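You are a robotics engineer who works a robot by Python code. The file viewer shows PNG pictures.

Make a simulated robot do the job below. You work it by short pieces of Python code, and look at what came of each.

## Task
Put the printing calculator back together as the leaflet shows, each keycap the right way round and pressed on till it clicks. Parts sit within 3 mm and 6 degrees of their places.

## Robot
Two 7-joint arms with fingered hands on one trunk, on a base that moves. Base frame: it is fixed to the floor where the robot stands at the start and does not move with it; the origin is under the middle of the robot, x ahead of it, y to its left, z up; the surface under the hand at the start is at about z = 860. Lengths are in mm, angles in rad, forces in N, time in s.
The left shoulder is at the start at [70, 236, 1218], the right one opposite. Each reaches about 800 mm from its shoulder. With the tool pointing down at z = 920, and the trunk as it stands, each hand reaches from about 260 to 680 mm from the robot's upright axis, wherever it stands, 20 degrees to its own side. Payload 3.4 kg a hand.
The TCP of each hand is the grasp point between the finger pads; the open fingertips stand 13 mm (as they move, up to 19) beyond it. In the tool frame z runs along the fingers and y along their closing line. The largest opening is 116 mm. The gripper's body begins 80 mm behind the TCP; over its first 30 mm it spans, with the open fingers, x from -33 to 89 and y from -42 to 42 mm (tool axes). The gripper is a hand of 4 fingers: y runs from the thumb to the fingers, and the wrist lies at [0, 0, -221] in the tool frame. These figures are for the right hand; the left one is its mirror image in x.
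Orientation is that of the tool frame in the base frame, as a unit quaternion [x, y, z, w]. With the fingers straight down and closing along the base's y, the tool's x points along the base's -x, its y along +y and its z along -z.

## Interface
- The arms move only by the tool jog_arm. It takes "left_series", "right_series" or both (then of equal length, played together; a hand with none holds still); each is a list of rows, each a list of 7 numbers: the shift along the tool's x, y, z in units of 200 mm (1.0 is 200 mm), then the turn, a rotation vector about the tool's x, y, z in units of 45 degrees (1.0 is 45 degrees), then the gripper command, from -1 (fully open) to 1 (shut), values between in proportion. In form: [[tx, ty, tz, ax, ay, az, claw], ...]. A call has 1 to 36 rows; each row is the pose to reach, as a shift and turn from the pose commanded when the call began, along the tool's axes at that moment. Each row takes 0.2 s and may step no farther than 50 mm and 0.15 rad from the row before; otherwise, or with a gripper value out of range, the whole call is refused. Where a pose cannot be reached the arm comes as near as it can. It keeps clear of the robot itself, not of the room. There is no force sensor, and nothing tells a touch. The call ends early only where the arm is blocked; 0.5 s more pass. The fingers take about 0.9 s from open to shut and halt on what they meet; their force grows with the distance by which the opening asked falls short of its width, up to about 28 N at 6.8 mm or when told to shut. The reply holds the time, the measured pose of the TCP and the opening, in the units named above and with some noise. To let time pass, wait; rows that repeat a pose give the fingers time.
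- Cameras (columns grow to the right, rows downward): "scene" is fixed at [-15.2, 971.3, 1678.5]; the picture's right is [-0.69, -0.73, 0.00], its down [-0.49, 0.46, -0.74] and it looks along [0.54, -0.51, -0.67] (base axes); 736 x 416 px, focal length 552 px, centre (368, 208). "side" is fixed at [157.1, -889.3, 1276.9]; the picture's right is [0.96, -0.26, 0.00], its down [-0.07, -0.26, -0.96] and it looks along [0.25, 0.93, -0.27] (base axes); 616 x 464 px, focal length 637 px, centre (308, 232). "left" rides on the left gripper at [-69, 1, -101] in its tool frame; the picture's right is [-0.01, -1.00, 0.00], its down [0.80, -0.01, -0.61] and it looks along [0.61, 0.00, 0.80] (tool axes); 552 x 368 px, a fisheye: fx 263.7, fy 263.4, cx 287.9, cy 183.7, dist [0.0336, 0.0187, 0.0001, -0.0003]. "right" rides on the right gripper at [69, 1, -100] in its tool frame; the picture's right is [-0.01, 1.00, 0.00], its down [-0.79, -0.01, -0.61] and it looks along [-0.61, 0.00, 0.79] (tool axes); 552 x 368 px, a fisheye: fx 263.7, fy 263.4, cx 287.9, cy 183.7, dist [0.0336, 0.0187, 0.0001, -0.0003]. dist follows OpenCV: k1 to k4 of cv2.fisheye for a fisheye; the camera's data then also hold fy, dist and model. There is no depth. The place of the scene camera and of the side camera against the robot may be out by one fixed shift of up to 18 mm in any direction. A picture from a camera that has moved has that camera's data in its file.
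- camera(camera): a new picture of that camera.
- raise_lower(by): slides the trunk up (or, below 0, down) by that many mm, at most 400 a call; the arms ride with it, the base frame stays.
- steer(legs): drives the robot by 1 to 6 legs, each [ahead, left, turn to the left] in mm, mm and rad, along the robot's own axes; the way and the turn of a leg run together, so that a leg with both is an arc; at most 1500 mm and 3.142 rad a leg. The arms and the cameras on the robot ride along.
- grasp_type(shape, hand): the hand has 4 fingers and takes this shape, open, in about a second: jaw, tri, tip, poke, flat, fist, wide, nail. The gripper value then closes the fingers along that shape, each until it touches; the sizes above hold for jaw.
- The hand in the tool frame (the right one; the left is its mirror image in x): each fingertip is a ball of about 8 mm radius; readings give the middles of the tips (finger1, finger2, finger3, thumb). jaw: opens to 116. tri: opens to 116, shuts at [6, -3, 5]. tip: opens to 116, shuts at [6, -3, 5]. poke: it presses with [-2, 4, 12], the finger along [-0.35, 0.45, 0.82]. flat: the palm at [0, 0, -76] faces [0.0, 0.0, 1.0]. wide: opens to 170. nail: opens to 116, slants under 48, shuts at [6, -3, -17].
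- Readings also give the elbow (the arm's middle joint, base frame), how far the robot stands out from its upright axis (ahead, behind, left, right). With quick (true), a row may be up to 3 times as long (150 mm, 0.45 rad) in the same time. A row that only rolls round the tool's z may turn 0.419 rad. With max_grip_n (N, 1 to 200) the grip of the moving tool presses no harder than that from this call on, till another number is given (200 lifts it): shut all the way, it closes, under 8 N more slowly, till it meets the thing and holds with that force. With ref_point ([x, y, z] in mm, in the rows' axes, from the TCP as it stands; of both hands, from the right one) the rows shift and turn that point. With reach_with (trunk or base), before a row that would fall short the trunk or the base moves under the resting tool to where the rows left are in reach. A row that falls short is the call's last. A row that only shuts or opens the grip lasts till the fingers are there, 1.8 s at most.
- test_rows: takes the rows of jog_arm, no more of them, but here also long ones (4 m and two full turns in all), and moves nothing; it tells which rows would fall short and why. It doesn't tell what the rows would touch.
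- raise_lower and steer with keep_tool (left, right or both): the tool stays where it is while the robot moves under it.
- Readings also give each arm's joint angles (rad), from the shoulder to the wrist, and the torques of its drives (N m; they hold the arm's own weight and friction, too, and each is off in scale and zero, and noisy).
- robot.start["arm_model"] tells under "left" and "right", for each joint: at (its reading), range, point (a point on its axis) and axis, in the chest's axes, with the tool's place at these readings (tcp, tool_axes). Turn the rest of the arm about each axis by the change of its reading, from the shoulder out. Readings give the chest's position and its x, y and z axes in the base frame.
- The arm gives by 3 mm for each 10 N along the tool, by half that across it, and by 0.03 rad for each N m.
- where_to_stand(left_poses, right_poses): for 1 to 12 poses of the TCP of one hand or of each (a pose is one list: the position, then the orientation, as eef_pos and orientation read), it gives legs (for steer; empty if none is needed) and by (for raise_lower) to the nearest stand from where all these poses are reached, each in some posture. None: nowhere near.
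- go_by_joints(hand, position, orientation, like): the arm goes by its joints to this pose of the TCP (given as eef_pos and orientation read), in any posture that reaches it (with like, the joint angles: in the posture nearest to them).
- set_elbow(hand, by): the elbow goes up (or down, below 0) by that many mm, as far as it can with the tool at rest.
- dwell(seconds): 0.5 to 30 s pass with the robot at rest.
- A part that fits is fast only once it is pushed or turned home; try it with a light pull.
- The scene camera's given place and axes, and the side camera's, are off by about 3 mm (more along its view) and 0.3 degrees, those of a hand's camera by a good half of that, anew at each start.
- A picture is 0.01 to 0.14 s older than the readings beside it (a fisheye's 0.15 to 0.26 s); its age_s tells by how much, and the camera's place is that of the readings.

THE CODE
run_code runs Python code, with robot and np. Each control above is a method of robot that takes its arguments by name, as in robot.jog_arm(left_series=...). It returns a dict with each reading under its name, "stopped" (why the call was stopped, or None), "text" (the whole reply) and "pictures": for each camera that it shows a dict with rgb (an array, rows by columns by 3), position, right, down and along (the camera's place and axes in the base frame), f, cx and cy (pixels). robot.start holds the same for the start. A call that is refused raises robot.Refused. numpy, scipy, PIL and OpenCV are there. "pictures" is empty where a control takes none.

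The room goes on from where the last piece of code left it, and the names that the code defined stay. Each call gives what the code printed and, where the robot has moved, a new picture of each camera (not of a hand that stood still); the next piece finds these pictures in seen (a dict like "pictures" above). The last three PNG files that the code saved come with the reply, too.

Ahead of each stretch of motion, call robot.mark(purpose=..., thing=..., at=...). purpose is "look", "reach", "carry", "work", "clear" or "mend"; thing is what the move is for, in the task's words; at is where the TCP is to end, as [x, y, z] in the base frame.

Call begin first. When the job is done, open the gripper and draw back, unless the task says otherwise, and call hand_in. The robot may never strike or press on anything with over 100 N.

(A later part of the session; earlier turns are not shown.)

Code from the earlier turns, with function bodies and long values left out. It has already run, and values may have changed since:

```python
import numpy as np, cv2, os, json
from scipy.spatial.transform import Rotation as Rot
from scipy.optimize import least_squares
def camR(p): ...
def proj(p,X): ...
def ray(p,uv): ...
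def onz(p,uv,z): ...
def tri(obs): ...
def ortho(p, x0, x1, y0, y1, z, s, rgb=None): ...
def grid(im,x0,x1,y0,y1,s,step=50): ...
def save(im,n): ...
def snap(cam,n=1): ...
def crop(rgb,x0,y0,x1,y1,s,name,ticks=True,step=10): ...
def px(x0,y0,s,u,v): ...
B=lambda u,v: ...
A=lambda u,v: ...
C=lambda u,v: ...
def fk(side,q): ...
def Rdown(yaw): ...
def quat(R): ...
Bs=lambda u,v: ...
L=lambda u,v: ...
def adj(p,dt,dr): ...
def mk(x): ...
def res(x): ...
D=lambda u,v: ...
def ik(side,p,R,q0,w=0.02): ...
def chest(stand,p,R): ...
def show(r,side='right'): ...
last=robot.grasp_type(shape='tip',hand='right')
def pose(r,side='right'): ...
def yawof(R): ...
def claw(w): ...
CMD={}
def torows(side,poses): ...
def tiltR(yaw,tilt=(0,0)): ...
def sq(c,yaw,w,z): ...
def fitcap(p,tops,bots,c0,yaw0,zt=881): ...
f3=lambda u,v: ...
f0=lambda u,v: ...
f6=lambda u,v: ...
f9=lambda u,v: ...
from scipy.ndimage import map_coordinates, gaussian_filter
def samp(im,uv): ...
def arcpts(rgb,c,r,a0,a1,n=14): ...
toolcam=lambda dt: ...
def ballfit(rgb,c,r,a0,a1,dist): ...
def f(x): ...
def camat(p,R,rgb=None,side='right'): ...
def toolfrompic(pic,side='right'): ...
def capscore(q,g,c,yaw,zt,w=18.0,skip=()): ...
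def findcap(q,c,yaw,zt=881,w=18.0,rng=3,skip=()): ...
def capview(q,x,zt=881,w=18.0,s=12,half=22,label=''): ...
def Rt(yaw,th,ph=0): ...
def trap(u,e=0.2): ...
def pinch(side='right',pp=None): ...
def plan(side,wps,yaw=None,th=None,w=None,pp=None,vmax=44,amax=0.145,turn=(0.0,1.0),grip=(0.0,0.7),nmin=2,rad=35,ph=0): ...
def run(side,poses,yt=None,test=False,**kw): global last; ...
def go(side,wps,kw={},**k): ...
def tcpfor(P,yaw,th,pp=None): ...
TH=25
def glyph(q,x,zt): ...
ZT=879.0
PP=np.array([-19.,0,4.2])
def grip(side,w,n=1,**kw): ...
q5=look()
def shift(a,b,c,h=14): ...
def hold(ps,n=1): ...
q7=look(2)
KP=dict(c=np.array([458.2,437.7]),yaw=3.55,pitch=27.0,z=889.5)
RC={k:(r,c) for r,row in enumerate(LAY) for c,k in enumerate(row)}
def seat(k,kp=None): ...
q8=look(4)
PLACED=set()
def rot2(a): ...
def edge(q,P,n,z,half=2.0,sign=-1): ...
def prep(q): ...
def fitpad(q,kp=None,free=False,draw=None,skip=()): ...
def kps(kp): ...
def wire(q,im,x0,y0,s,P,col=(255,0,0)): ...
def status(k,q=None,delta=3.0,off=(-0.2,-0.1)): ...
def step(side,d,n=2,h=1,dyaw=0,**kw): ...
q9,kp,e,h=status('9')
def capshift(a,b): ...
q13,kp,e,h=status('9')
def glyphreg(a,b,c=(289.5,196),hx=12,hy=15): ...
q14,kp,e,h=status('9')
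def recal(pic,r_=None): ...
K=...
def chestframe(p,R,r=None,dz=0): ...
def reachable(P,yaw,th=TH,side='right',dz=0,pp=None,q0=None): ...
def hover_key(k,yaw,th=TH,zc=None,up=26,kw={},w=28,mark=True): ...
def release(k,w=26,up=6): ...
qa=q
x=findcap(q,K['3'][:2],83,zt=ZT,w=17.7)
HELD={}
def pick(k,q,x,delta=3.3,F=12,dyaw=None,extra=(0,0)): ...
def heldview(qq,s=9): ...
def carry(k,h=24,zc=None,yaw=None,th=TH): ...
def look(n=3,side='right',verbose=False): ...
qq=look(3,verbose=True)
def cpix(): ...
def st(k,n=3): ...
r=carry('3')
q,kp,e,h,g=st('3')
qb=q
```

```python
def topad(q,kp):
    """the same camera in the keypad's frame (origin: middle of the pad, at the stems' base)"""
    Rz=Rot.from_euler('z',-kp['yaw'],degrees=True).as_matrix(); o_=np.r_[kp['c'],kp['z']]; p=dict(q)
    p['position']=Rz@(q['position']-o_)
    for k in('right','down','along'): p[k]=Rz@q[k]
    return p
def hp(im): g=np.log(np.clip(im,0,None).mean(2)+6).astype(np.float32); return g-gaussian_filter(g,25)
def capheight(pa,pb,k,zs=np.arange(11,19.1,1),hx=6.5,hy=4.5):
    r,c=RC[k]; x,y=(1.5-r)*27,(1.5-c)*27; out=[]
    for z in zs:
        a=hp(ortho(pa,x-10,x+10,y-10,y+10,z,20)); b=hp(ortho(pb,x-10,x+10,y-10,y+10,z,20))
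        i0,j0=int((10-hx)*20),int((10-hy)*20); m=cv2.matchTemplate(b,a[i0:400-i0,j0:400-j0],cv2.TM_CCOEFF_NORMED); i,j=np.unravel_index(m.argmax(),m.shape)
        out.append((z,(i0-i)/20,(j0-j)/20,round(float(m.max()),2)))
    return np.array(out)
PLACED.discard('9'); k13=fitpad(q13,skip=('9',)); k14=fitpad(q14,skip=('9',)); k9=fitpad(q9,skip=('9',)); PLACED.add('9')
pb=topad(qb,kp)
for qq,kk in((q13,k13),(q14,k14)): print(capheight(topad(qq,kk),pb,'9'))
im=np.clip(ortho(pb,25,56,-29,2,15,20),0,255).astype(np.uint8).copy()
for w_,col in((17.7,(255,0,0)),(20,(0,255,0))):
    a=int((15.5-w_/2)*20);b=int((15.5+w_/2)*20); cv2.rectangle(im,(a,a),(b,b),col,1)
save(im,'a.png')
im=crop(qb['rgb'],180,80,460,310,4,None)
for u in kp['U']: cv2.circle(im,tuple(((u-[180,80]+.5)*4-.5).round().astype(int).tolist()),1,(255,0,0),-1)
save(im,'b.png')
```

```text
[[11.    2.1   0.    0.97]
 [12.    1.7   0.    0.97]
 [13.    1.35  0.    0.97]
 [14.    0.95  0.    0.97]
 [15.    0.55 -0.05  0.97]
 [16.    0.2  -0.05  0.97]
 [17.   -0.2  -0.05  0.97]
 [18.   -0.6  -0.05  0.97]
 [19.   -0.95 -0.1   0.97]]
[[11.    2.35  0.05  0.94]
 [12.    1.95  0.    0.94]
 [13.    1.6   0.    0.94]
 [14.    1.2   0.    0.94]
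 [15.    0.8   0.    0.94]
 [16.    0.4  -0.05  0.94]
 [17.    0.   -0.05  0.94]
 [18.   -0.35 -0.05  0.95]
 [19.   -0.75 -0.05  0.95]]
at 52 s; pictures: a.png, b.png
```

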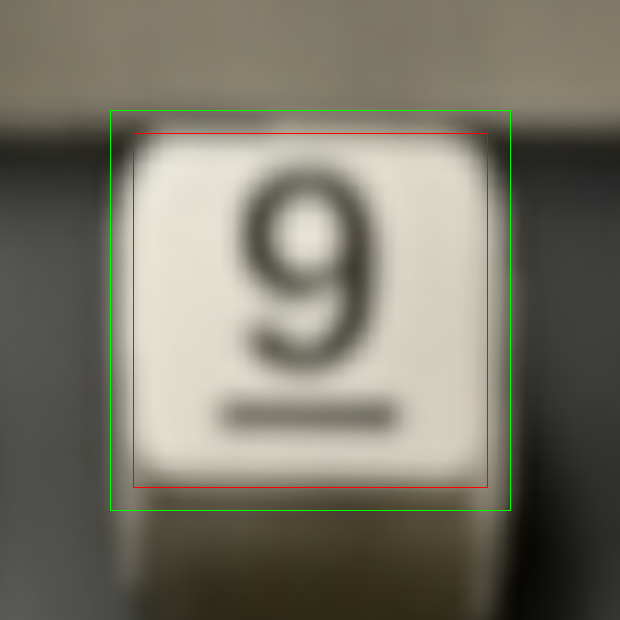

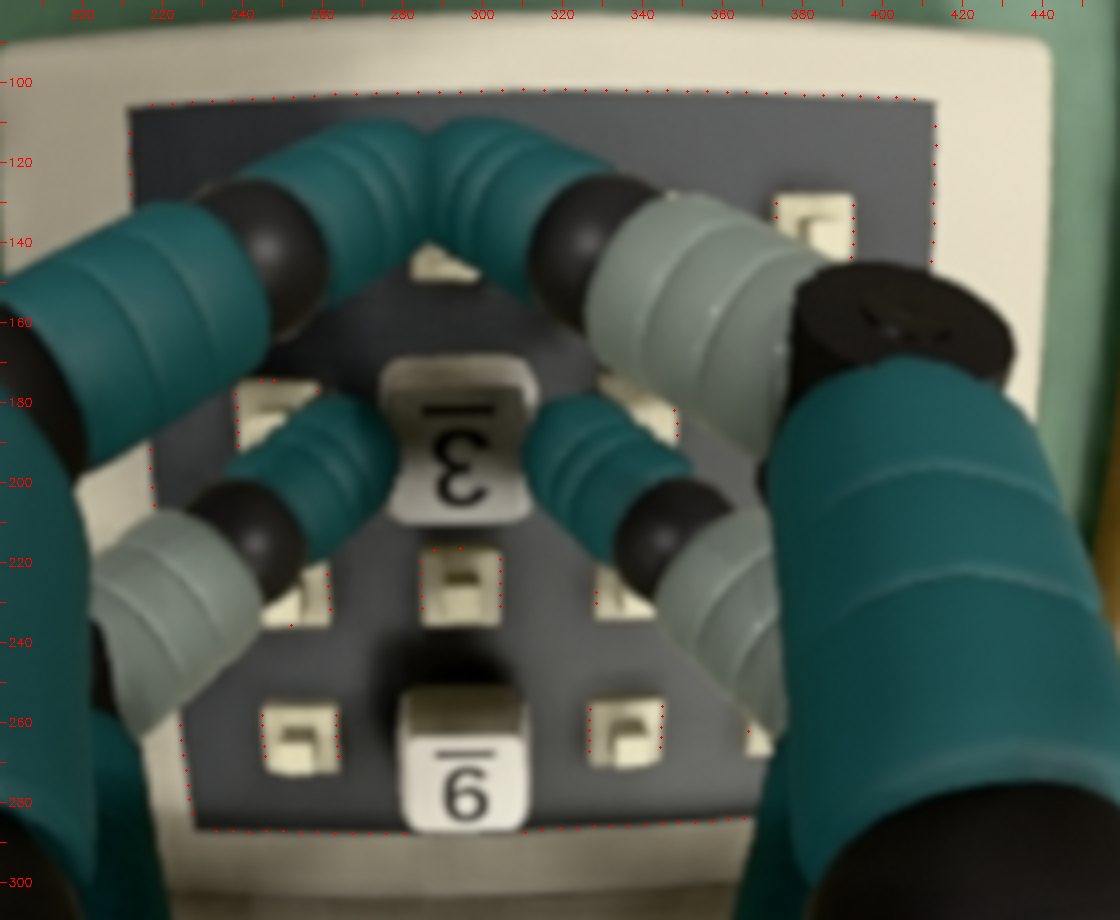

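```python
GEO=dict(base=6.2,pad=60.83,t=1.2,tp=1.2)
def fitpad(q,kp=None,free=(),skip=()):
    prep(q); kp=dict(kp or KP); geo=dict(GEO); o_=q['position']
    for it,half in enumerate((3.0,1.5,1.0)):
        R=rot2(kp['yaw']); E=[]
        for k,(r,c) in RC.items():
            if k in PLACED or k in skip: continue
            loc=np.array([1.5-r,1.5-c])*kp['pitch']
            for nv in [(1,0),(0,1),(-1,0),(0,-1)]:
                nv=np.array(nv,float); tv=np.array([-nv[1],nv[0]])
                for t in(-4.5,-2,0,2,4.5):
                    P=kp['c']+R@(loc+nv*geo['base']+tv*t); sl=(R@nv)@(o_[:2]-P)/(o_[2]-kp['z']); face=sl>0
                    if sl<-0.42 and abs(t)<4: continue
                    z=kp['z']-(geo['t'] if face else 0); e=edge(q,P,R@nv,z,half,-1)
                    if e is None: continue
                    ti,a,b=e
                    if a[0]>a[2]*1.08 and a.mean()>1.6*b.mean() and a.mean()>60 and abs(b[1]-b[0])<0.2*b.mean()+3 and abs(a[1]-a[0])<.12*a[0]:
                        E.append((proj(q,[*(P+R@nv*ti),z])[0],nv,loc@nv,2 if face else 0))
        for nv in [(1,0),(0,1),(-1,0),(0,-1)]:
            nv=np.array(nv,float); tv=np.array([-nv[1],nv[0]])
            for t in np.arange(-57,58,2):
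                P=kp['c']+R@(nv*geo['pad']+tv*t); z=kp['z']-geo['tp']; e=edge(q,P,R@nv,z,half,1)
                if e is None: continue
                ti,a,b=e
                if a[0]>a[2]*1.08 and a.mean()>1.5*b.mean() and a.mean()>55 and abs(b[1]-b[0])<0.2*b.mean()+3 and a[0]>a[1]:
                    E.append((proj(q,[*(P+R@nv*ti),z])[0],nv,0,1))
        U=np.array([e[0] for e in E]); N=np.array([e[1] for e in E]); L0=np.array([e[2] for e in E]); Ty=np.array([e[3] for e in E]); D=ray(q,U)
        def resid(x,g):
            z=x[3]-np.where(Ty==1,g['tp'],np.where(Ty==2,g['t'],0)); X=o_[:2]+D[:,:2]*((z-o_[2])/D[:,2])[:,None]; loc=(X-x[:2])@rot2(x[2])
            return (loc*N).sum(1)-L0-np.where(Ty==1,g['pad'],g['base'])
        o=least_squares(lambda x:resid(x,geo),[*kp['c'],kp['yaw'],kp['z']],loss='cauchy',f_scale=0.25)
        kp['c'],kp['yaw'],kp['z']=o.x[:2],o.x[2],o.x[3]
    ok=np.abs(o.fun)<0.5
    kp['n']=(int(ok[Ty!=1].sum()),int(ok[Ty==1].sum()),len(ok)); kp['rms']=float(np.sqrt(np.mean(o.fun[ok]**2))); kp['U']=U[ok]; kp['resid']=resid
    return kp
ks=[fitpad(qq) for qq in(q8,q9,q13,q14,qb)]
def f(x):
    g=dict(base=x[0],pad=x[1],t=x[2],tp=x[3]); return np.concatenate([k_['resid'](x[4+4*i:8+4*i],g) for i,k_ in enumerate(ks)])
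o=least_squares(f,np.r_[6.2,60.8,1.2,1.2,np.concatenate([[*k_['c'],k_['yaw'],k_['z']] for k_ in ks])],loss='cauchy',f_scale=.25); print(o.x.reshape(-1,4).round(2),np.median(np.abs(o.fun)))
GEO.update(base=o.x[0],pad=o.x[1],t=o.x[2],tp=o.x[3])
ks=[fitpad(qq) for qq in(q8,q9,q13,q14,qb)]
for k_ in ks: print(kps(k_))
for i,qq in((2,q13),(3,q14)): print(capheight(topad(qq,ks[i]),topad(qb,ks[4]),'9',zs=[14,15,16,17]))
for i,qq in((1,q9),(2,q13),(3,q14),(4,qb)): print('h',(qq['tcp']+qq['R']@PP)[2]-ks[i]['z'])
```

```text
[[6.1600e+00 6.1770e+01 7.0000e-02 2.8800e+00]
 [4.5837e+02 4.3737e+02 3.7000e+00 8.9070e+02]
 [4.5884e+02 4.3724e+02 3.6600e+00 8.9019e+02]
 [4.5868e+02 4.3783e+02 3.7100e+00 8.9116e+02]
 [4.5834e+02 4.3755e+02 3.6500e+00 8.9053e+02]
 [4.5855e+02 4.3618e+02 3.6500e+00 8.9043e+02]] 0.07035842258396663
c [458.37 437.37] yaw 3.70 z 890.70 n (187, 145, 334) rms 0.11
c [458.84 437.24] yaw 3.67 z 890.19 n (186, 139, 330) rms 0.11
c [458.67 437.83] yaw 3.71 z 891.15 n (187, 138, 331) rms 0.10
c [458.34 437.55] yaw 3.65 z 890.54 n (194, 139, 335) rms 0.11
c [458.55 436.17] yaw 3.65 z 890.45 n (89, 129, 225) rms 0.15
[[14.    0.35  0.05  0.97]
 [15.    0.    0.    0.97]
 [16.   -0.4   0.    0.97]
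 [17.   -0.75  0.    0.97]]
[[14.    0.6   0.05  0.94]
 [15.    0.2   0.05  0.94]
 [16.   -0.2   0.05  0.94]
 [17.   -0.55  0.    0.94]]
h 20.959042676706645
h 14.123545898039879
h 19.027874310146103
h 23.81128207937047
at 52 s; pictures: none, as the robot has not moved
```

```python
KP.update(c=np.array([458.5,437.3]),yaw=3.67,z=890.5)
HELD['off']=np.array([-1.1,2.55])
q,kp,e,h=status('3',qb,off=HELD['off'])
def down(e,dz,dyaw=0,n=4,h=2,**kw):
    p0=pinch(); c=CMD['right']
    ps,yt=plan('right',[p0+[e[0],e[1],min(-2,dz*0.2)],p0+[e[0],e[1],dz]],nmin=n,rad=2,yaw=c['yaw']+dyaw if dyaw else None,turn=(0,.4))
    return run('right',hold(ps,h),yt,**kw)
robot.mark(purpose='work',thing='keycap 3',at=tcpfor([*seat('3'),901],3,TH))
r=down(e,-(h-14.5)); print(r['right_joint torques'])
q,kp,e,h,g=st('3'); save(heldview(q),'a.png')
```

```text
c [458.55 436.17] yaw 3.65 z 890.45 n (89, 129, 225) rms 0.15 | need xy [1.07 0.24] pinch over base 23.81 tool yaw-pad -0.87 cmd z 914.40
t 53.2 rows 6 tcp [431.  418.  919.2] err [-2.  -1.6  2.3] rot err [-0.04 -0.4   0.17] w 6.1 chest z 1219.5
[14.08, -0.06, 5.18, 2.91, 0.4, -0.03, 0.15]
   pictures: [[411.9, 420.2, 1037.4], [411.9, 420.1, 1037.4], [411.9, 420.1, 1037.4], [411.9, 420.1, 1037.4]]
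c [458.15 438.64] yaw 3.74 z 890.38 n (87, 128, 224) rms 0.14 | need xy [-0.61  0.55] pinch over base 14.51 tool yaw-pad -0.86 cmd z 905.09
   in hand: (array([-0.819, -0.254,  0.985,  0.848]), np.float64(0.987)) cap yaw-pad 0.06
at 55 s; pictures: scene, right, side, a.png
```

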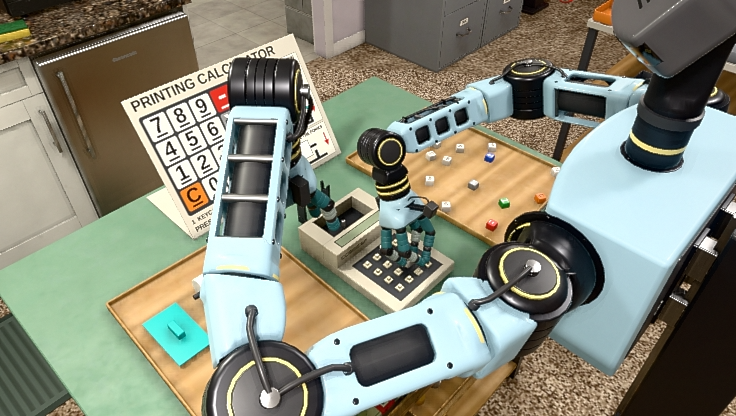

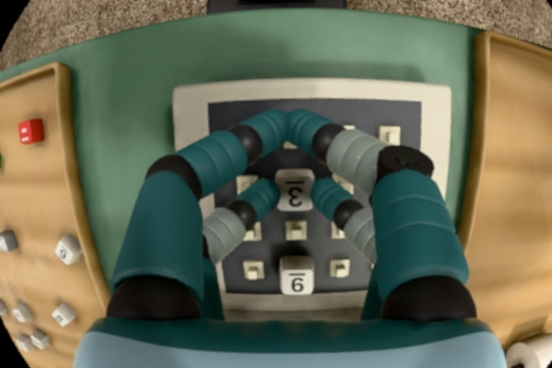

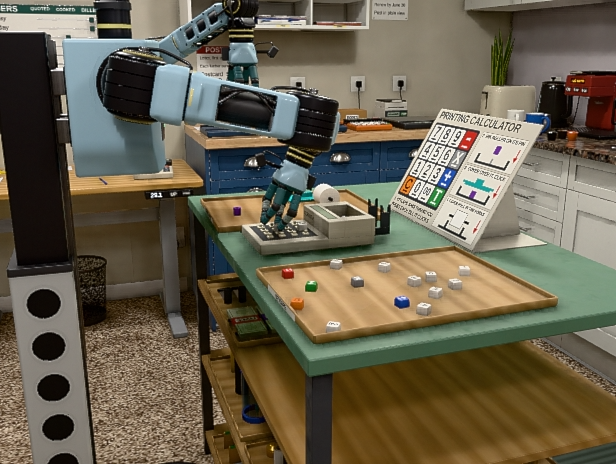

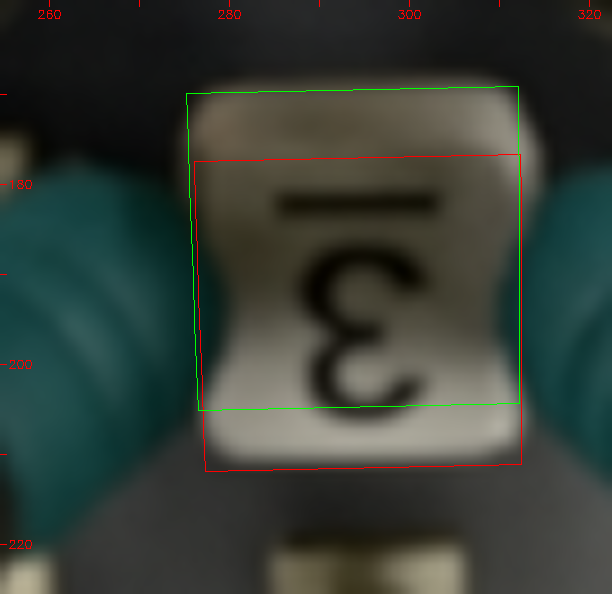

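```python
def pull(k,up=12.5):
    r=step('right',[0,0,up],n=5,h=1,max_grip_n=2); print(r['right_fingertips'],r['right_joint torques'][0])
    q,kp,e,h,g=st(k); return q,kp,e,h,g
r=down([-0.4,0.4],-6.8,n=3,h=1); print(r['right_joint torques'])
qp,kp,e,hp_,gp=st('3')
q,kp,e,h,g=pull('3')
print('cap top change from pressed: %.1f'%((h-131/g[2])-(hp_-131/gp[2])))
save(np.hstack([heldview(qp),heldview(q)]),'a.png')
```

```text
t 58.0 rows 4 tcp [432.1 419.5 911.2] err [-0.5 -0.5  1.1] rot err [ 0.05 -0.51  0.03] w 6.1 chest z 1219.5
[12.8, 1.16, 4.06, 1.69, -0.22, -0.07, 0.17]
c [458.19 438.01] yaw 3.72 z 890.49 n (91, 128, 232) rms 0.15 | need xy [-0.49  0.31] pinch over base 8.97 tool yaw-pad -0.88 cmd z 898.29
   in hand: (array([-0.604, -0.152,  0.983,  0.885]), np.float64(0.988)) cap yaw-pad 0.03
t 59.7 rows 6 tcp [432.1 419.3 922.4] err [-0.5 -0.7 -0.2] rot err [-0.07 -0.4   0.06] w 5.1 chest z 1219.7
[[18.7, 6.3, 4.5], [-18.8, 15.5, 3.7], [-19.9, -10.3, 2.7], [19.0, -8.7, 3.9]] 15.07
c [458.69 438.35] yaw 3.65 z 890.97 n (90, 130, 227) rms 0.16 | need xy [-0.08  0.9 ] pinch over base 19.64 tool yaw-pad -0.87 cmd z 910.79
   in hand: (array([ 0.583, -3.469,  0.935,  1.069]), np.float64(0.945)) cap yaw-pad 0.05
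cap top change from pressed: 3.8
at 60 s; pictures: scene, right, side, a.png
```

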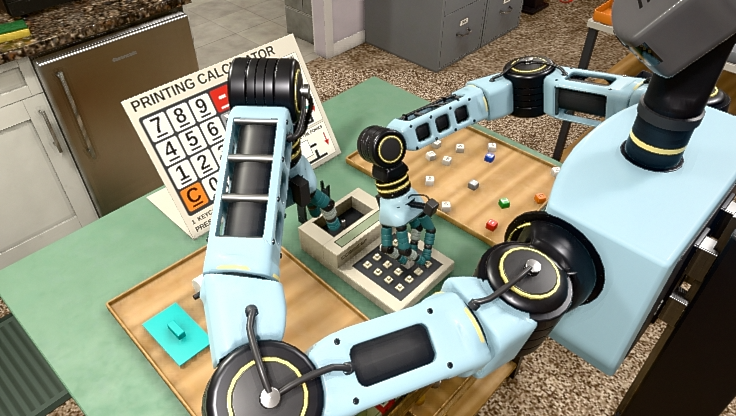

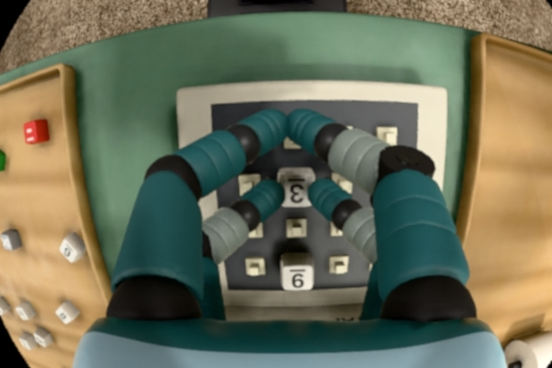

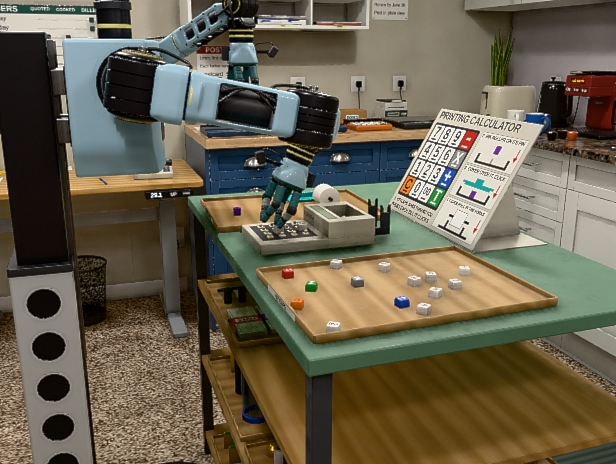

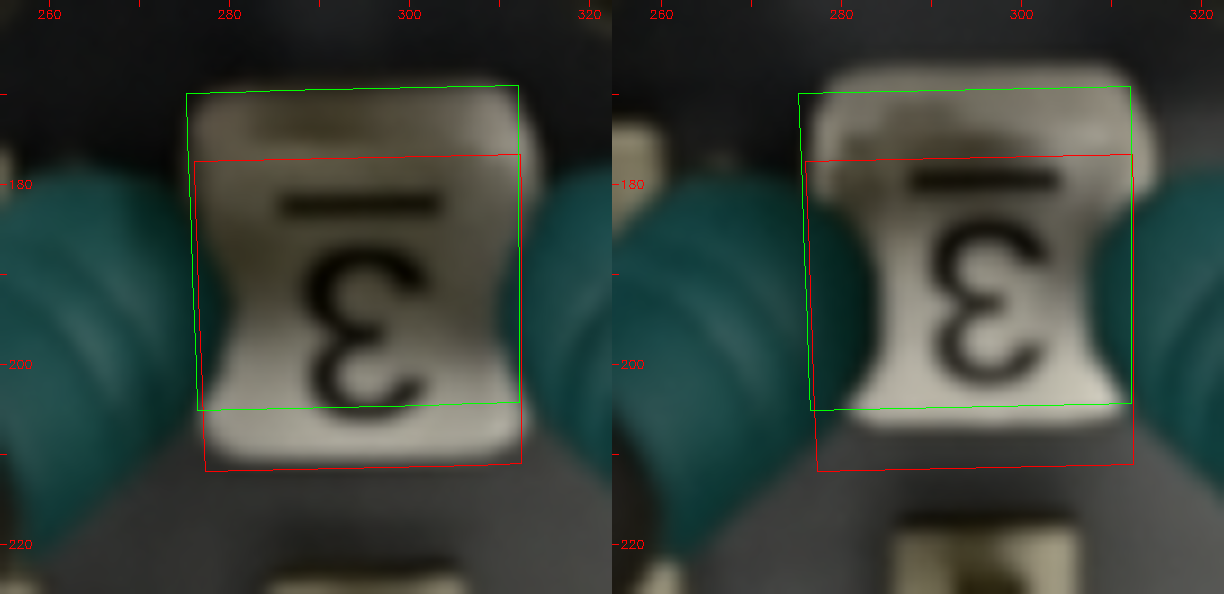

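```python
PLACED.add('3'); ZT=879.5
r=hover_key('6',-41,kw=dict(max_grip_n=12),w=24,up=20)
q=look(3); qa=q; x=findcap(q,K['6'][:2],-41,zt=ZT,w=17.7); print(x.round(2),(q['tcp']+q['R']@PP).round(2),yawof(q['R']),r['right_fingertips'])
save(np.hstack([capview(q,x,zt=ZT,s=9,half=40,w=17.7),grid(ortho(q,x[0]-40,x[0]+40,x[1]-40,x[1]+40,873.5,9),x[0]-40,x[0]+40,x[1]-40,x[1]+40,9,step=10)]),'a.png')
```

```text
t 62.4 rows 9 tcp [505.9 238.3 912.8] err [ 0.1 -0.8  1.5] rot err [-0.18 -0.04  0.26] w 24.3 chest z 1220.6
[517.23 230.37 -41.23] [517.54 227.87 900.68] -40.780396864735195 [[18.4, 19.6, 4.3], [-18.7, 20.1, 5.0], [-19.5, -20.2, 5.4], [19.3, -20.1, 3.6]]
at 62 s; pictures: scene, right, side, a.png
```

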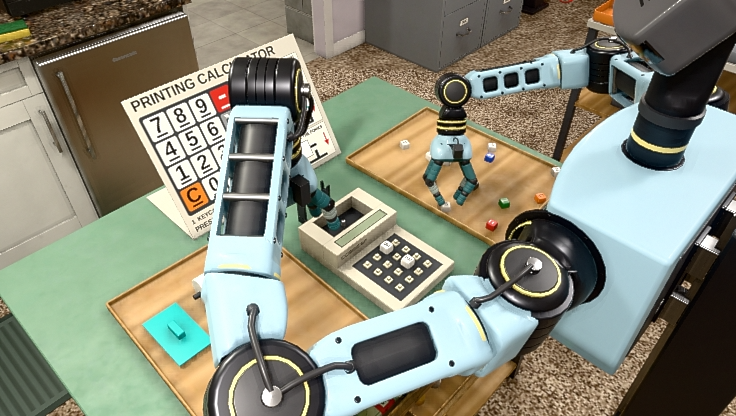

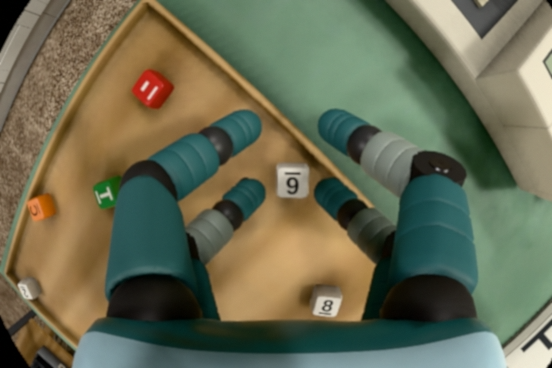

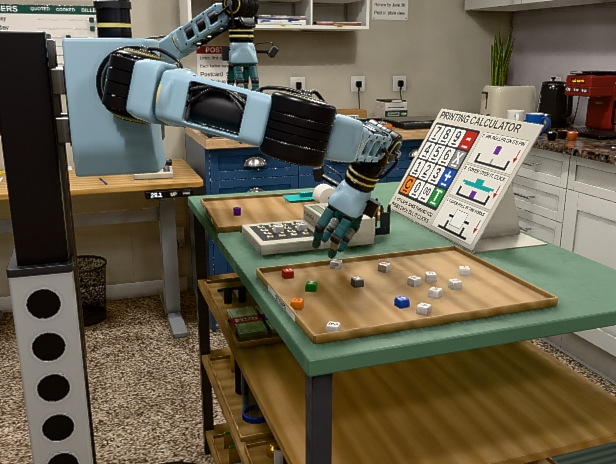

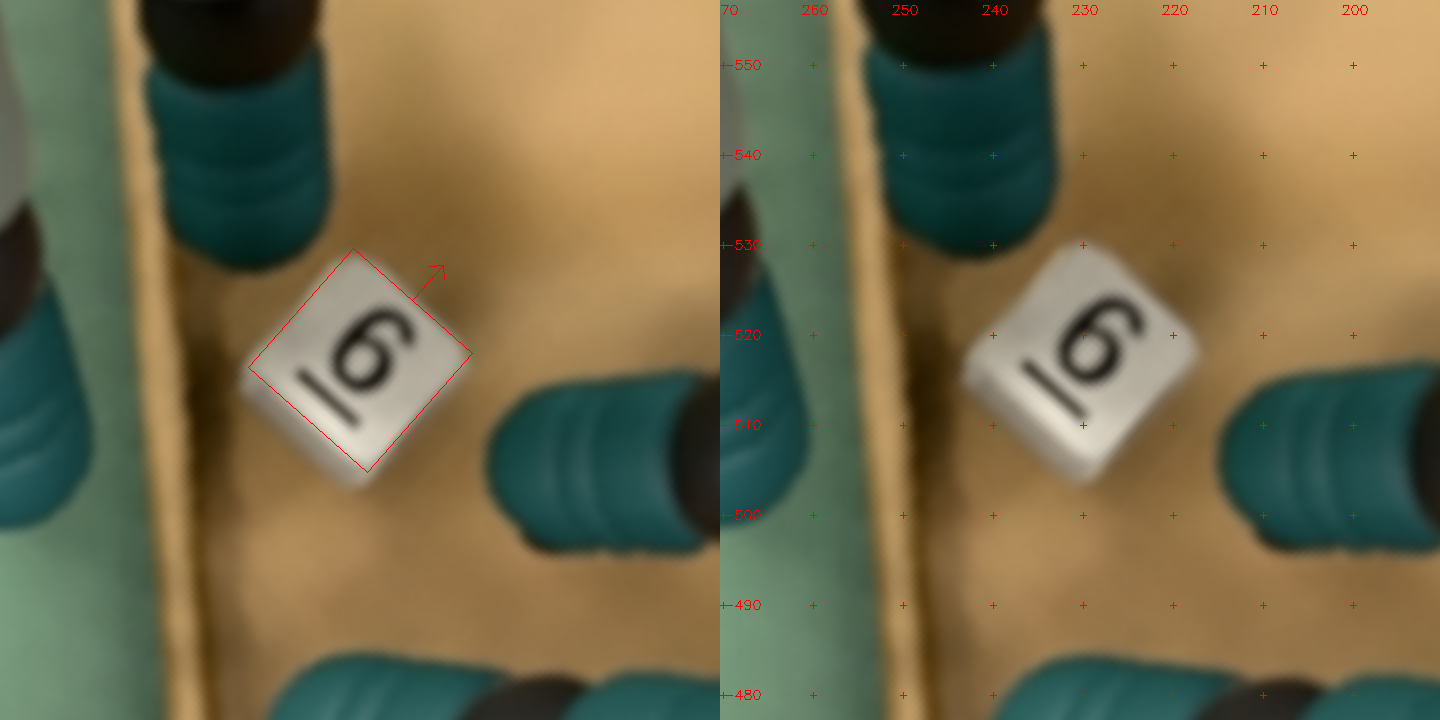

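```python
qq=pick('6',qa,x,delta=-1.2,F=6)
robot.mark(purpose='carry',thing='keycap 6',at=tcpfor([*seat('6'),905],3.7,TH))
r=step('right',[0,0,12],n=3,h=1); print(r['right_fingertips'])
q=look(3); print(glyphreg(HELD['q'],q,c=cpix(),hx=9,hy=13), (q['tcp']+q['R']@PP).round(2))
save(np.hstack([heldview(qq),heldview(q)]),'a.png')
```

```text
t 65.4 rows 6 tcp [504.5 240.5 893.7] err [-1.1 -1.2  2.3] rot err [-0.13 -0.02  0.33] w 6.0 chest z 1219.7
[[19.1, 4.7, 3.8], [-18.9, 14.4, 3.7], [-18.4, -15.4, 4.0], [19.0, -6.5, 3.6]]
   pictures: [[491.3, 255.1, 1012.4], [491.3, 255.1, 1012.4], [491.4, 255.1, 1012.4], [491.4, 255.1, 1012.4], [491.4, 255.1, 1012.4]]
held 6 pinch [517.35 231.63 879.75] off [ 0.99 -1.48] rel yaw 1.96
t 68.2 rows 4 tcp [505.4 242.  904. ] err [-0.2  0.3  0.6] rot err [-0.13 -0.02  0.33] w 6.3 chest z 1219.7
[[19.1, 4.7, 3.8], [-18.9, 14.4, 3.7], [-18.4, -15.4, 4.0], [19.0, -6.5, 3.6]]
   pictures: [[491.1, 256.6, 1024.2], [491.0, 256.6, 1024.2], [491.0, 256.6, 1024.2], [491.0, 256.6, 1024.2]]
(array([ 0.302, -0.178,  0.997, -0.402]), np.float64(0.996)) [516.98 233.07 891.56]
at 70 s; pictures: scene, right, side, a.png
```

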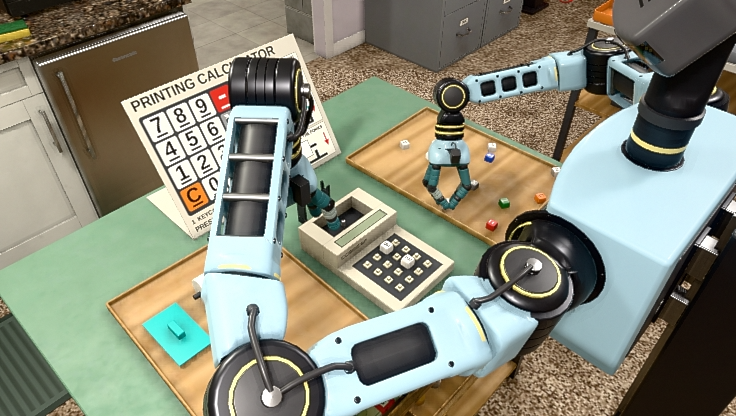

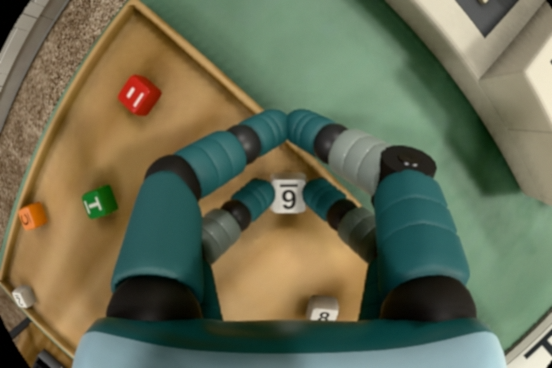

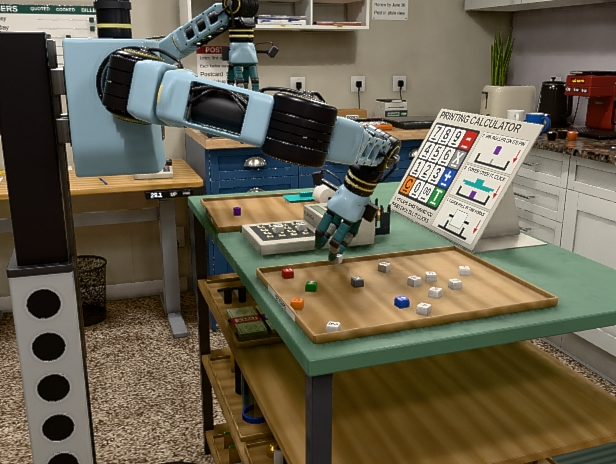

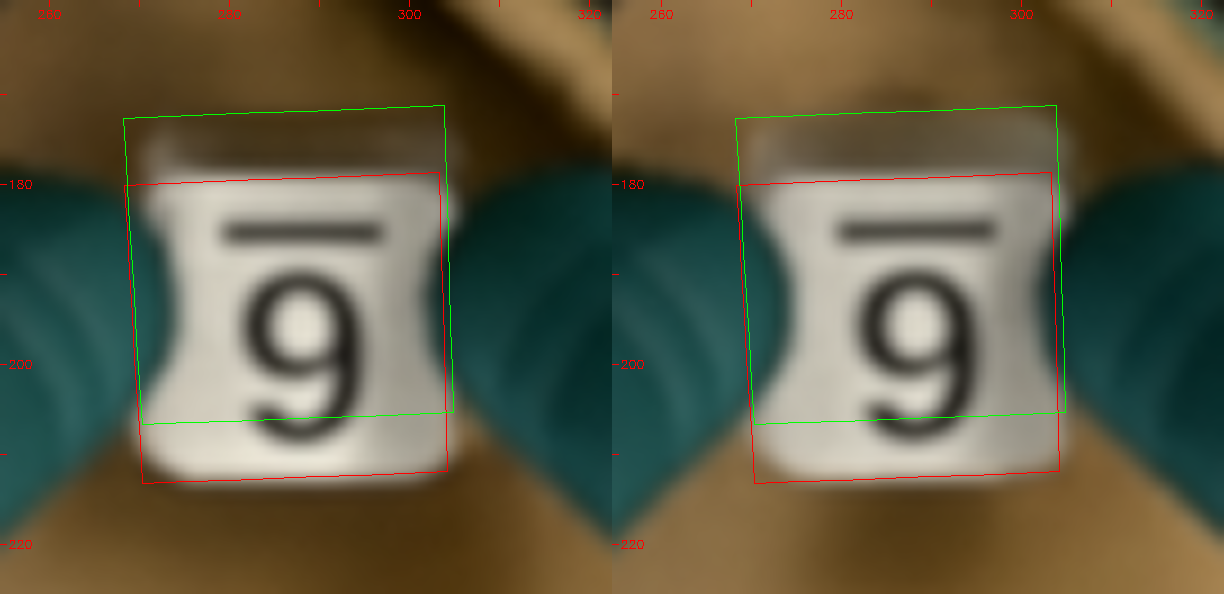

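```python
from scipy.special import erf
BAR=dict(d=5.5,L=9.0)
def fitbar(q,c,yaw,z,L=None,white=False):
    """cap centre, yaw and bar length from the printed bar, on the plane z"""
    g=q['rgb'].astype(float); g=g.min(2) if white else g.mean(2)
    x=np.array([*(np.array(c[:2])-rot2(yaw)@[BAR['d'],0]),yaw])
    # coarse search
    def pix(x,hw=1.5):
        uv=proj(q,[*x[:2],z])[0]; U=np.array([(u,v) for u in range(int(uv[0])-16,int(uv[0])+17) for v in range(int(uv[1])-16,int(uv[1])+17) if 0<=u<g.shape[1] and 0<=v<g.shape[0]])
        X=onz(q,U,z)[:,:2]; l=(X-x[:2])@rot2(x[2]); m=(np.abs(l[:,0])<hw)&(np.abs(l[:,1])<6.2)
        return X[m],g[U[m,1],U[m,0]]
    def model(p,X,v):
        l=(X-p[:2])@rot2(p[2]); s=p[4]*1.414
        b=(erf((l[:,0]+.5)/s)-erf((l[:,0]-.5)/s))*(erf((l[:,1]+p[3]/2)/s)-erf((l[:,1]-p[3]/2)/s))/4
        A_=np.c_[np.ones(len(b)),l[:,0],l[:,1],l[:,1]**2,b,b*l[:,1]]; co=np.linalg.lstsq(A_,v,rcond=None)[0]
        return A_@co-v,co
    best=None
    for da in np.arange(-1.5,1.6,.5):
        for db in np.arange(-1.5,1.6,.75):
            xx=np.r_[x[:2]+rot2(yaw)@[da,db],yaw]; t=np.linspace(-3.5,3.5,8)
            s_=lambda a,b:samp(g,proj(q,np.c_[np.c_[np.broadcast_to(a,np.shape(b)),b]@rot2(yaw).T+xx[:2],np.full(len(b),z)]))
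            sc_=(s_(-1.3,t)+s_(1.3,t)-2*s_(0,t))*(-1 if white else 1); sc_=np.sort(sc_)[:5].mean()
            if best is None or sc_>best[0]: best=(sc_,xx)
    p=np.r_[best[1],BAR['L'],.4]
    for it in range(3):
        X,v=pix(p[:3]); o=least_squares(lambda p:np.r_[model(p,X,v)[0],0 if L is None else 100*(p[3]-L)],p,x_scale=[.3,.3,2,.3,.1]); p=o.x
    r_,co=model(p,X,v)
    return np.r_[p[:2]+rot2(p[2])@[BAR['d'],0],p[2],p[3],p[4],r_.std()/abs(co[4])]
qlast=q
print('seated')
for qq,kk,ks_ in((qb,ks[4],['9']),(q13,ks[2],['9']),(q14,ks[3],['9'])):
    pp_=topad(qq,kk)
    for k in ks_:
        r_,c_=RC[k]; s=np.array([1.5-r_,1.5-c_])*27; b=fitbar(pp_,s,0,15.1); print(k,(b[:2]-s).round(2),b[2:].round(2))
def inhand(q,delta,rel=0,off=(0,0),white=False,L=None):
    pm=q['tcp']+q['R']@PP; ty=yawof(q['R']); b=fitbar(q,pm[:2]+rot2(ty)@np.array(off),ty+rel,pm[2]+delta,white=white,L=L)
    return np.r_[(b[:2]-pm[:2])@rot2(ty),b[2]-ty,b[3:]]
for nm,qq,d_,of in(('9 q5',q5,3.65,(0,0)),('9 q7',q7,3.65,(0,0)),('9 q9',q9,3,(0,0)),('3 qb',qb,3,(-1.5,2.6)),('3 qp',qp,2.7,(-1.5,2.6)),('6',HELD['q'],-.3,(1,-.6)),('6',qlast,-.7,(1,-.6))): print(nm,inhand(qq,d_,0,of).round(2))
```

```text
seated
9 [-0.44 -0.01] [-0.31  8.93  0.6   0.01]
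9 [-0.38 -0.12] [-0.32  9.    0.54  0.02]
9 [-0.56  0.09] [0.27 8.58 0.48 0.07]
9 q5 [-0.56 -0.08  0.81  8.83  0.5   0.02]
9 q7 [-0.51 -0.01  0.93  8.84  0.48  0.03]
9 q9 [-0.46  0.07  0.97  8.9   0.52  0.02]
3 qb [-1.85  2.52  1.27  8.96  0.46  0.04]
3 qp [-1.73  2.68  1.08  9.02  0.55  0.03]
6 [ 0.53 -0.61 -0.38  8.88  0.48  0.02]
6 [ 0.54 -0.44  0.18  8.85  0.5   0.02]
at 70 s; pictures: none, as the robot has not moved
```

```python
BAR.update(d=5.92,L=8.93)
WHITE={'-','X','+','T'}
def upd(q,delta=None):
    if delta is not None: HELD['delta']=delta
    b=inhand(q,HELD['delta'],HELD['rel'],HELD['off'],white=HELD['k'] in WHITE)
    return b
def st(k,n=3,use=True):
    q=look(n); b=upd(q); g=glyphreg(HELD['q'],q,c=cpix(),hx=9,hy=13)
    if use and b[5]<0.12: HELD['off']=b[:2]; HELD['rel']=b[2]
    q,kp,e,h=status(k,q,off=HELD['off']); dy=(kp['yaw']-yawof(q['R'])-HELD['rel']+180)%360-180
    print('   bar',b.round(2),'reg',g,'need yaw %.2f'%dy); HELD['dy']=dy
    return q,kp,e,h,g[0]
HELD.update(off=np.array([.96,-.44]),rel=0.2,delta=-0.6)
r=carry('6',h=27); print(r['right_fingertips'])
q,kp,e,h,g=st('6'); qb=q
save(heldview(q),'a.png')
```

```text
t 72.5 rows 10 tcp [455.3 423.5 930.9] err [-1.1 -0.6  1.7] rot err [-0.28 -0.16 -0.  ] w 6.2 chest z 1219.9
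[[19.1, 4.7, 3.8], [-18.9, 14.4, 3.7], [-18.4, -15.4, 4.0], [19.0, -6.5, 3.6]]
c [458.53 437.44] yaw 3.72 z 889.11 n (107, 142, 254) rms 0.12 | need xy [ 1.33 -0.14] pinch over base 29.28 tool yaw-pad -0.16 cmd z 917.40
   bar [ 0.79 -0.02  0.7   9.18  0.5   0.05] reg (array([ 1.073, -0.531,  0.994, -1.183]), np.float64(0.956)) need yaw -0.53
at 73 s; pictures: scene, right, side, a.png
```

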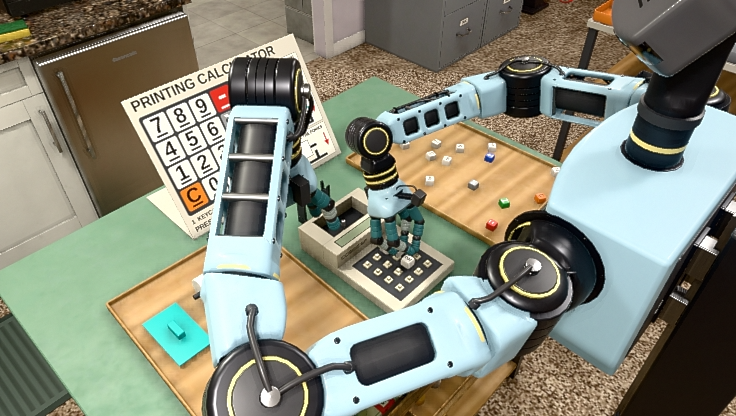

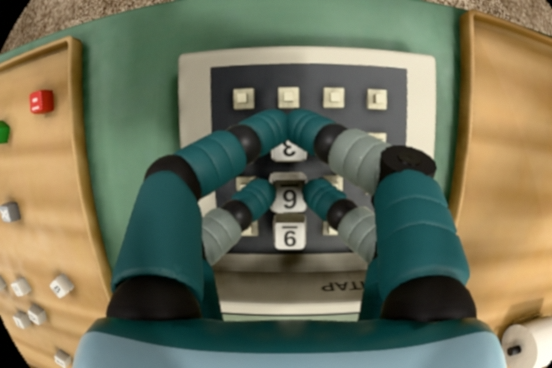

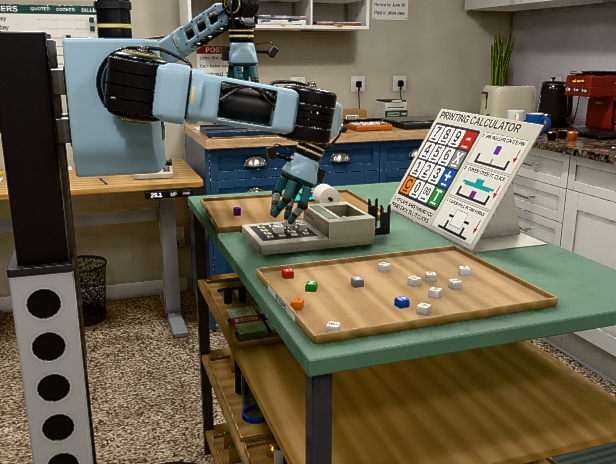

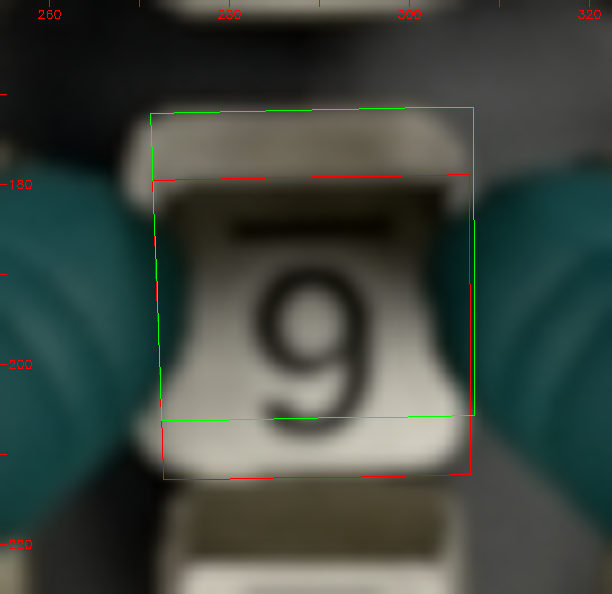

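```python
robot.mark(purpose='work',thing='keycap 6',at=tcpfor([*seat('6'),903],3.2,TH))
HELD['delta']=-1.3
r=down([1.4,0.95],-10.5,dyaw=-0.5,h=1); print(r['right_joint torques'],r['right_fingertips'])
q,kp,e,h,g=st('6'); save(np.hstack([heldview(qb),heldview(q)]),'a.png')
```

```text
t 74.0 rows 5 tcp [456.5 425.5 922.6] err [-1.3  0.3  3.9] rot err [-0.16 -0.27  0.  ] w 0.0 chest z 1220.7
[13.23, 0.2, 3.98, 0.85, -0.59, 0.56, 0.14] [[18.9, 6.5, 5.4], [-18.2, 3.7, 2.7], [-18.3, -8.5, 3.6], [20.1, -4.5, 5.0]]
c [458.09 437.65] yaw 3.61 z 890.76 n (123, 135, 261) rms 0.12 | need xy [0.11 0.68] pinch over base 19.62 tool yaw-pad -0.63 cmd z 906.90
   bar [ 0.58 -1.75  2.76  1.7   0.44  0.06] reg (array([-8.7  , -4.111,  0.937,  4.94 ]), np.float64(0.31)) need yaw -2.13
at 74 s; pictures: scene, right, side, a.png
```

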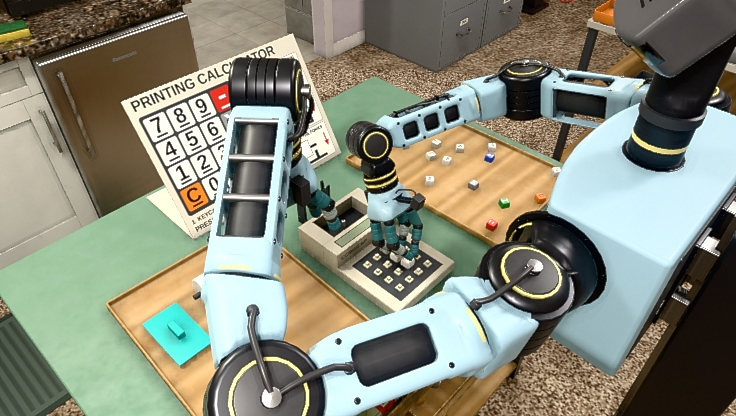

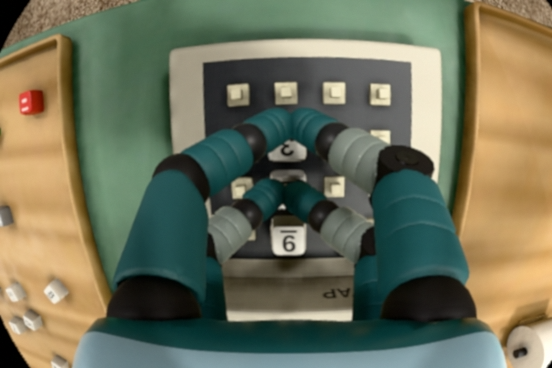

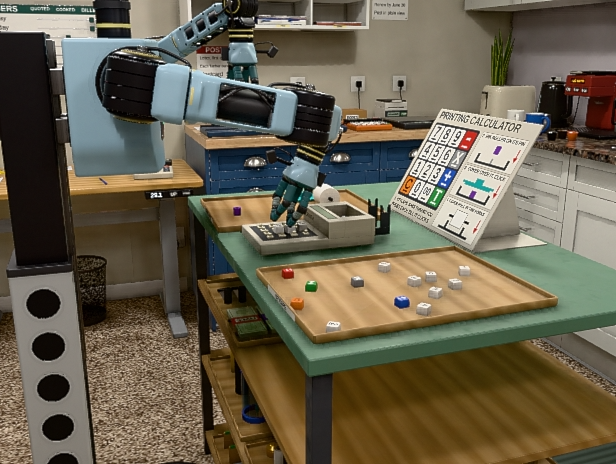

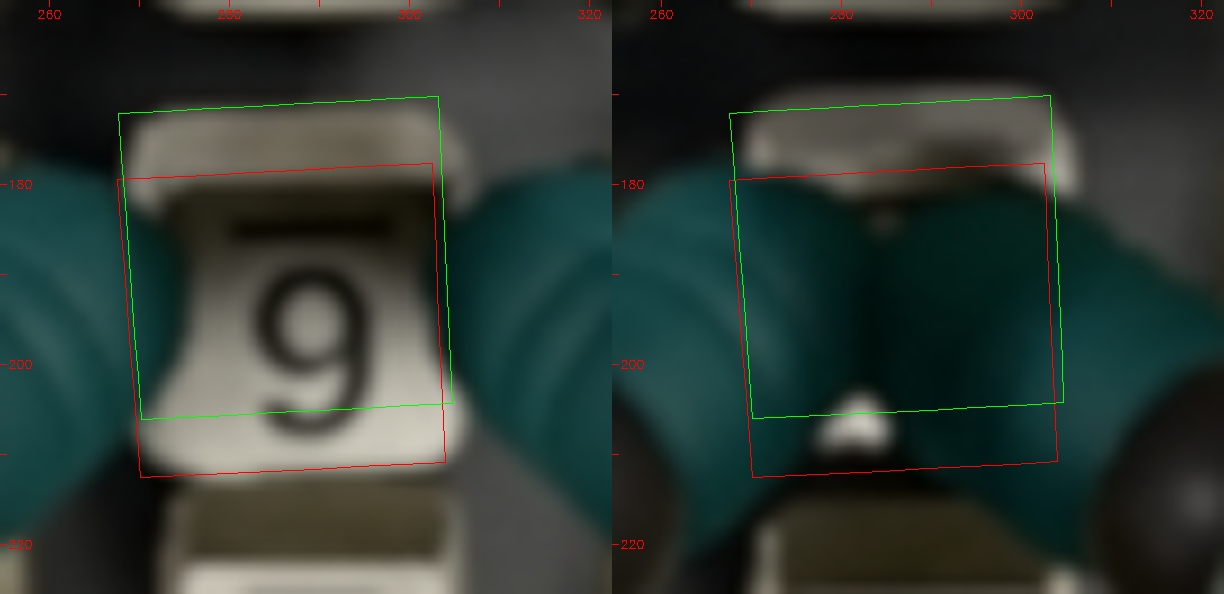

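```python
qc=q; kc=kp
def seatview(q,kp,k,dz=0,s=9,half=45):
    c=seat(k,kp); u=proj(q,[*c,kp['z']+12])[0].round().astype(int); x0,y0=max(u[0]-half,0),max(u[1]-half,0)
    im=crop(q['rgb'],x0,y0,x0+2*half,y0+2*half,s,None)
    wire(q,im,x0,y0,s,sq(c,kp['yaw'],17.7,kp['z']+15.1+dz)); wire(q,im,x0,y0,s,sq(c,kp['yaw'],20.3,kp['z']+dz),(0,255,0)); return im
save(np.hstack([seatview(qc,kc,'6',-3,s=8),crop(snap('scene',2)['rgb'],360,215,450,305,8,None)]),'a.png')
crop(snap('side',2)['rgb'],250,195,330,250,12,'b.png')
```

```text
at 74 s; pictures: a.png, b.png
```

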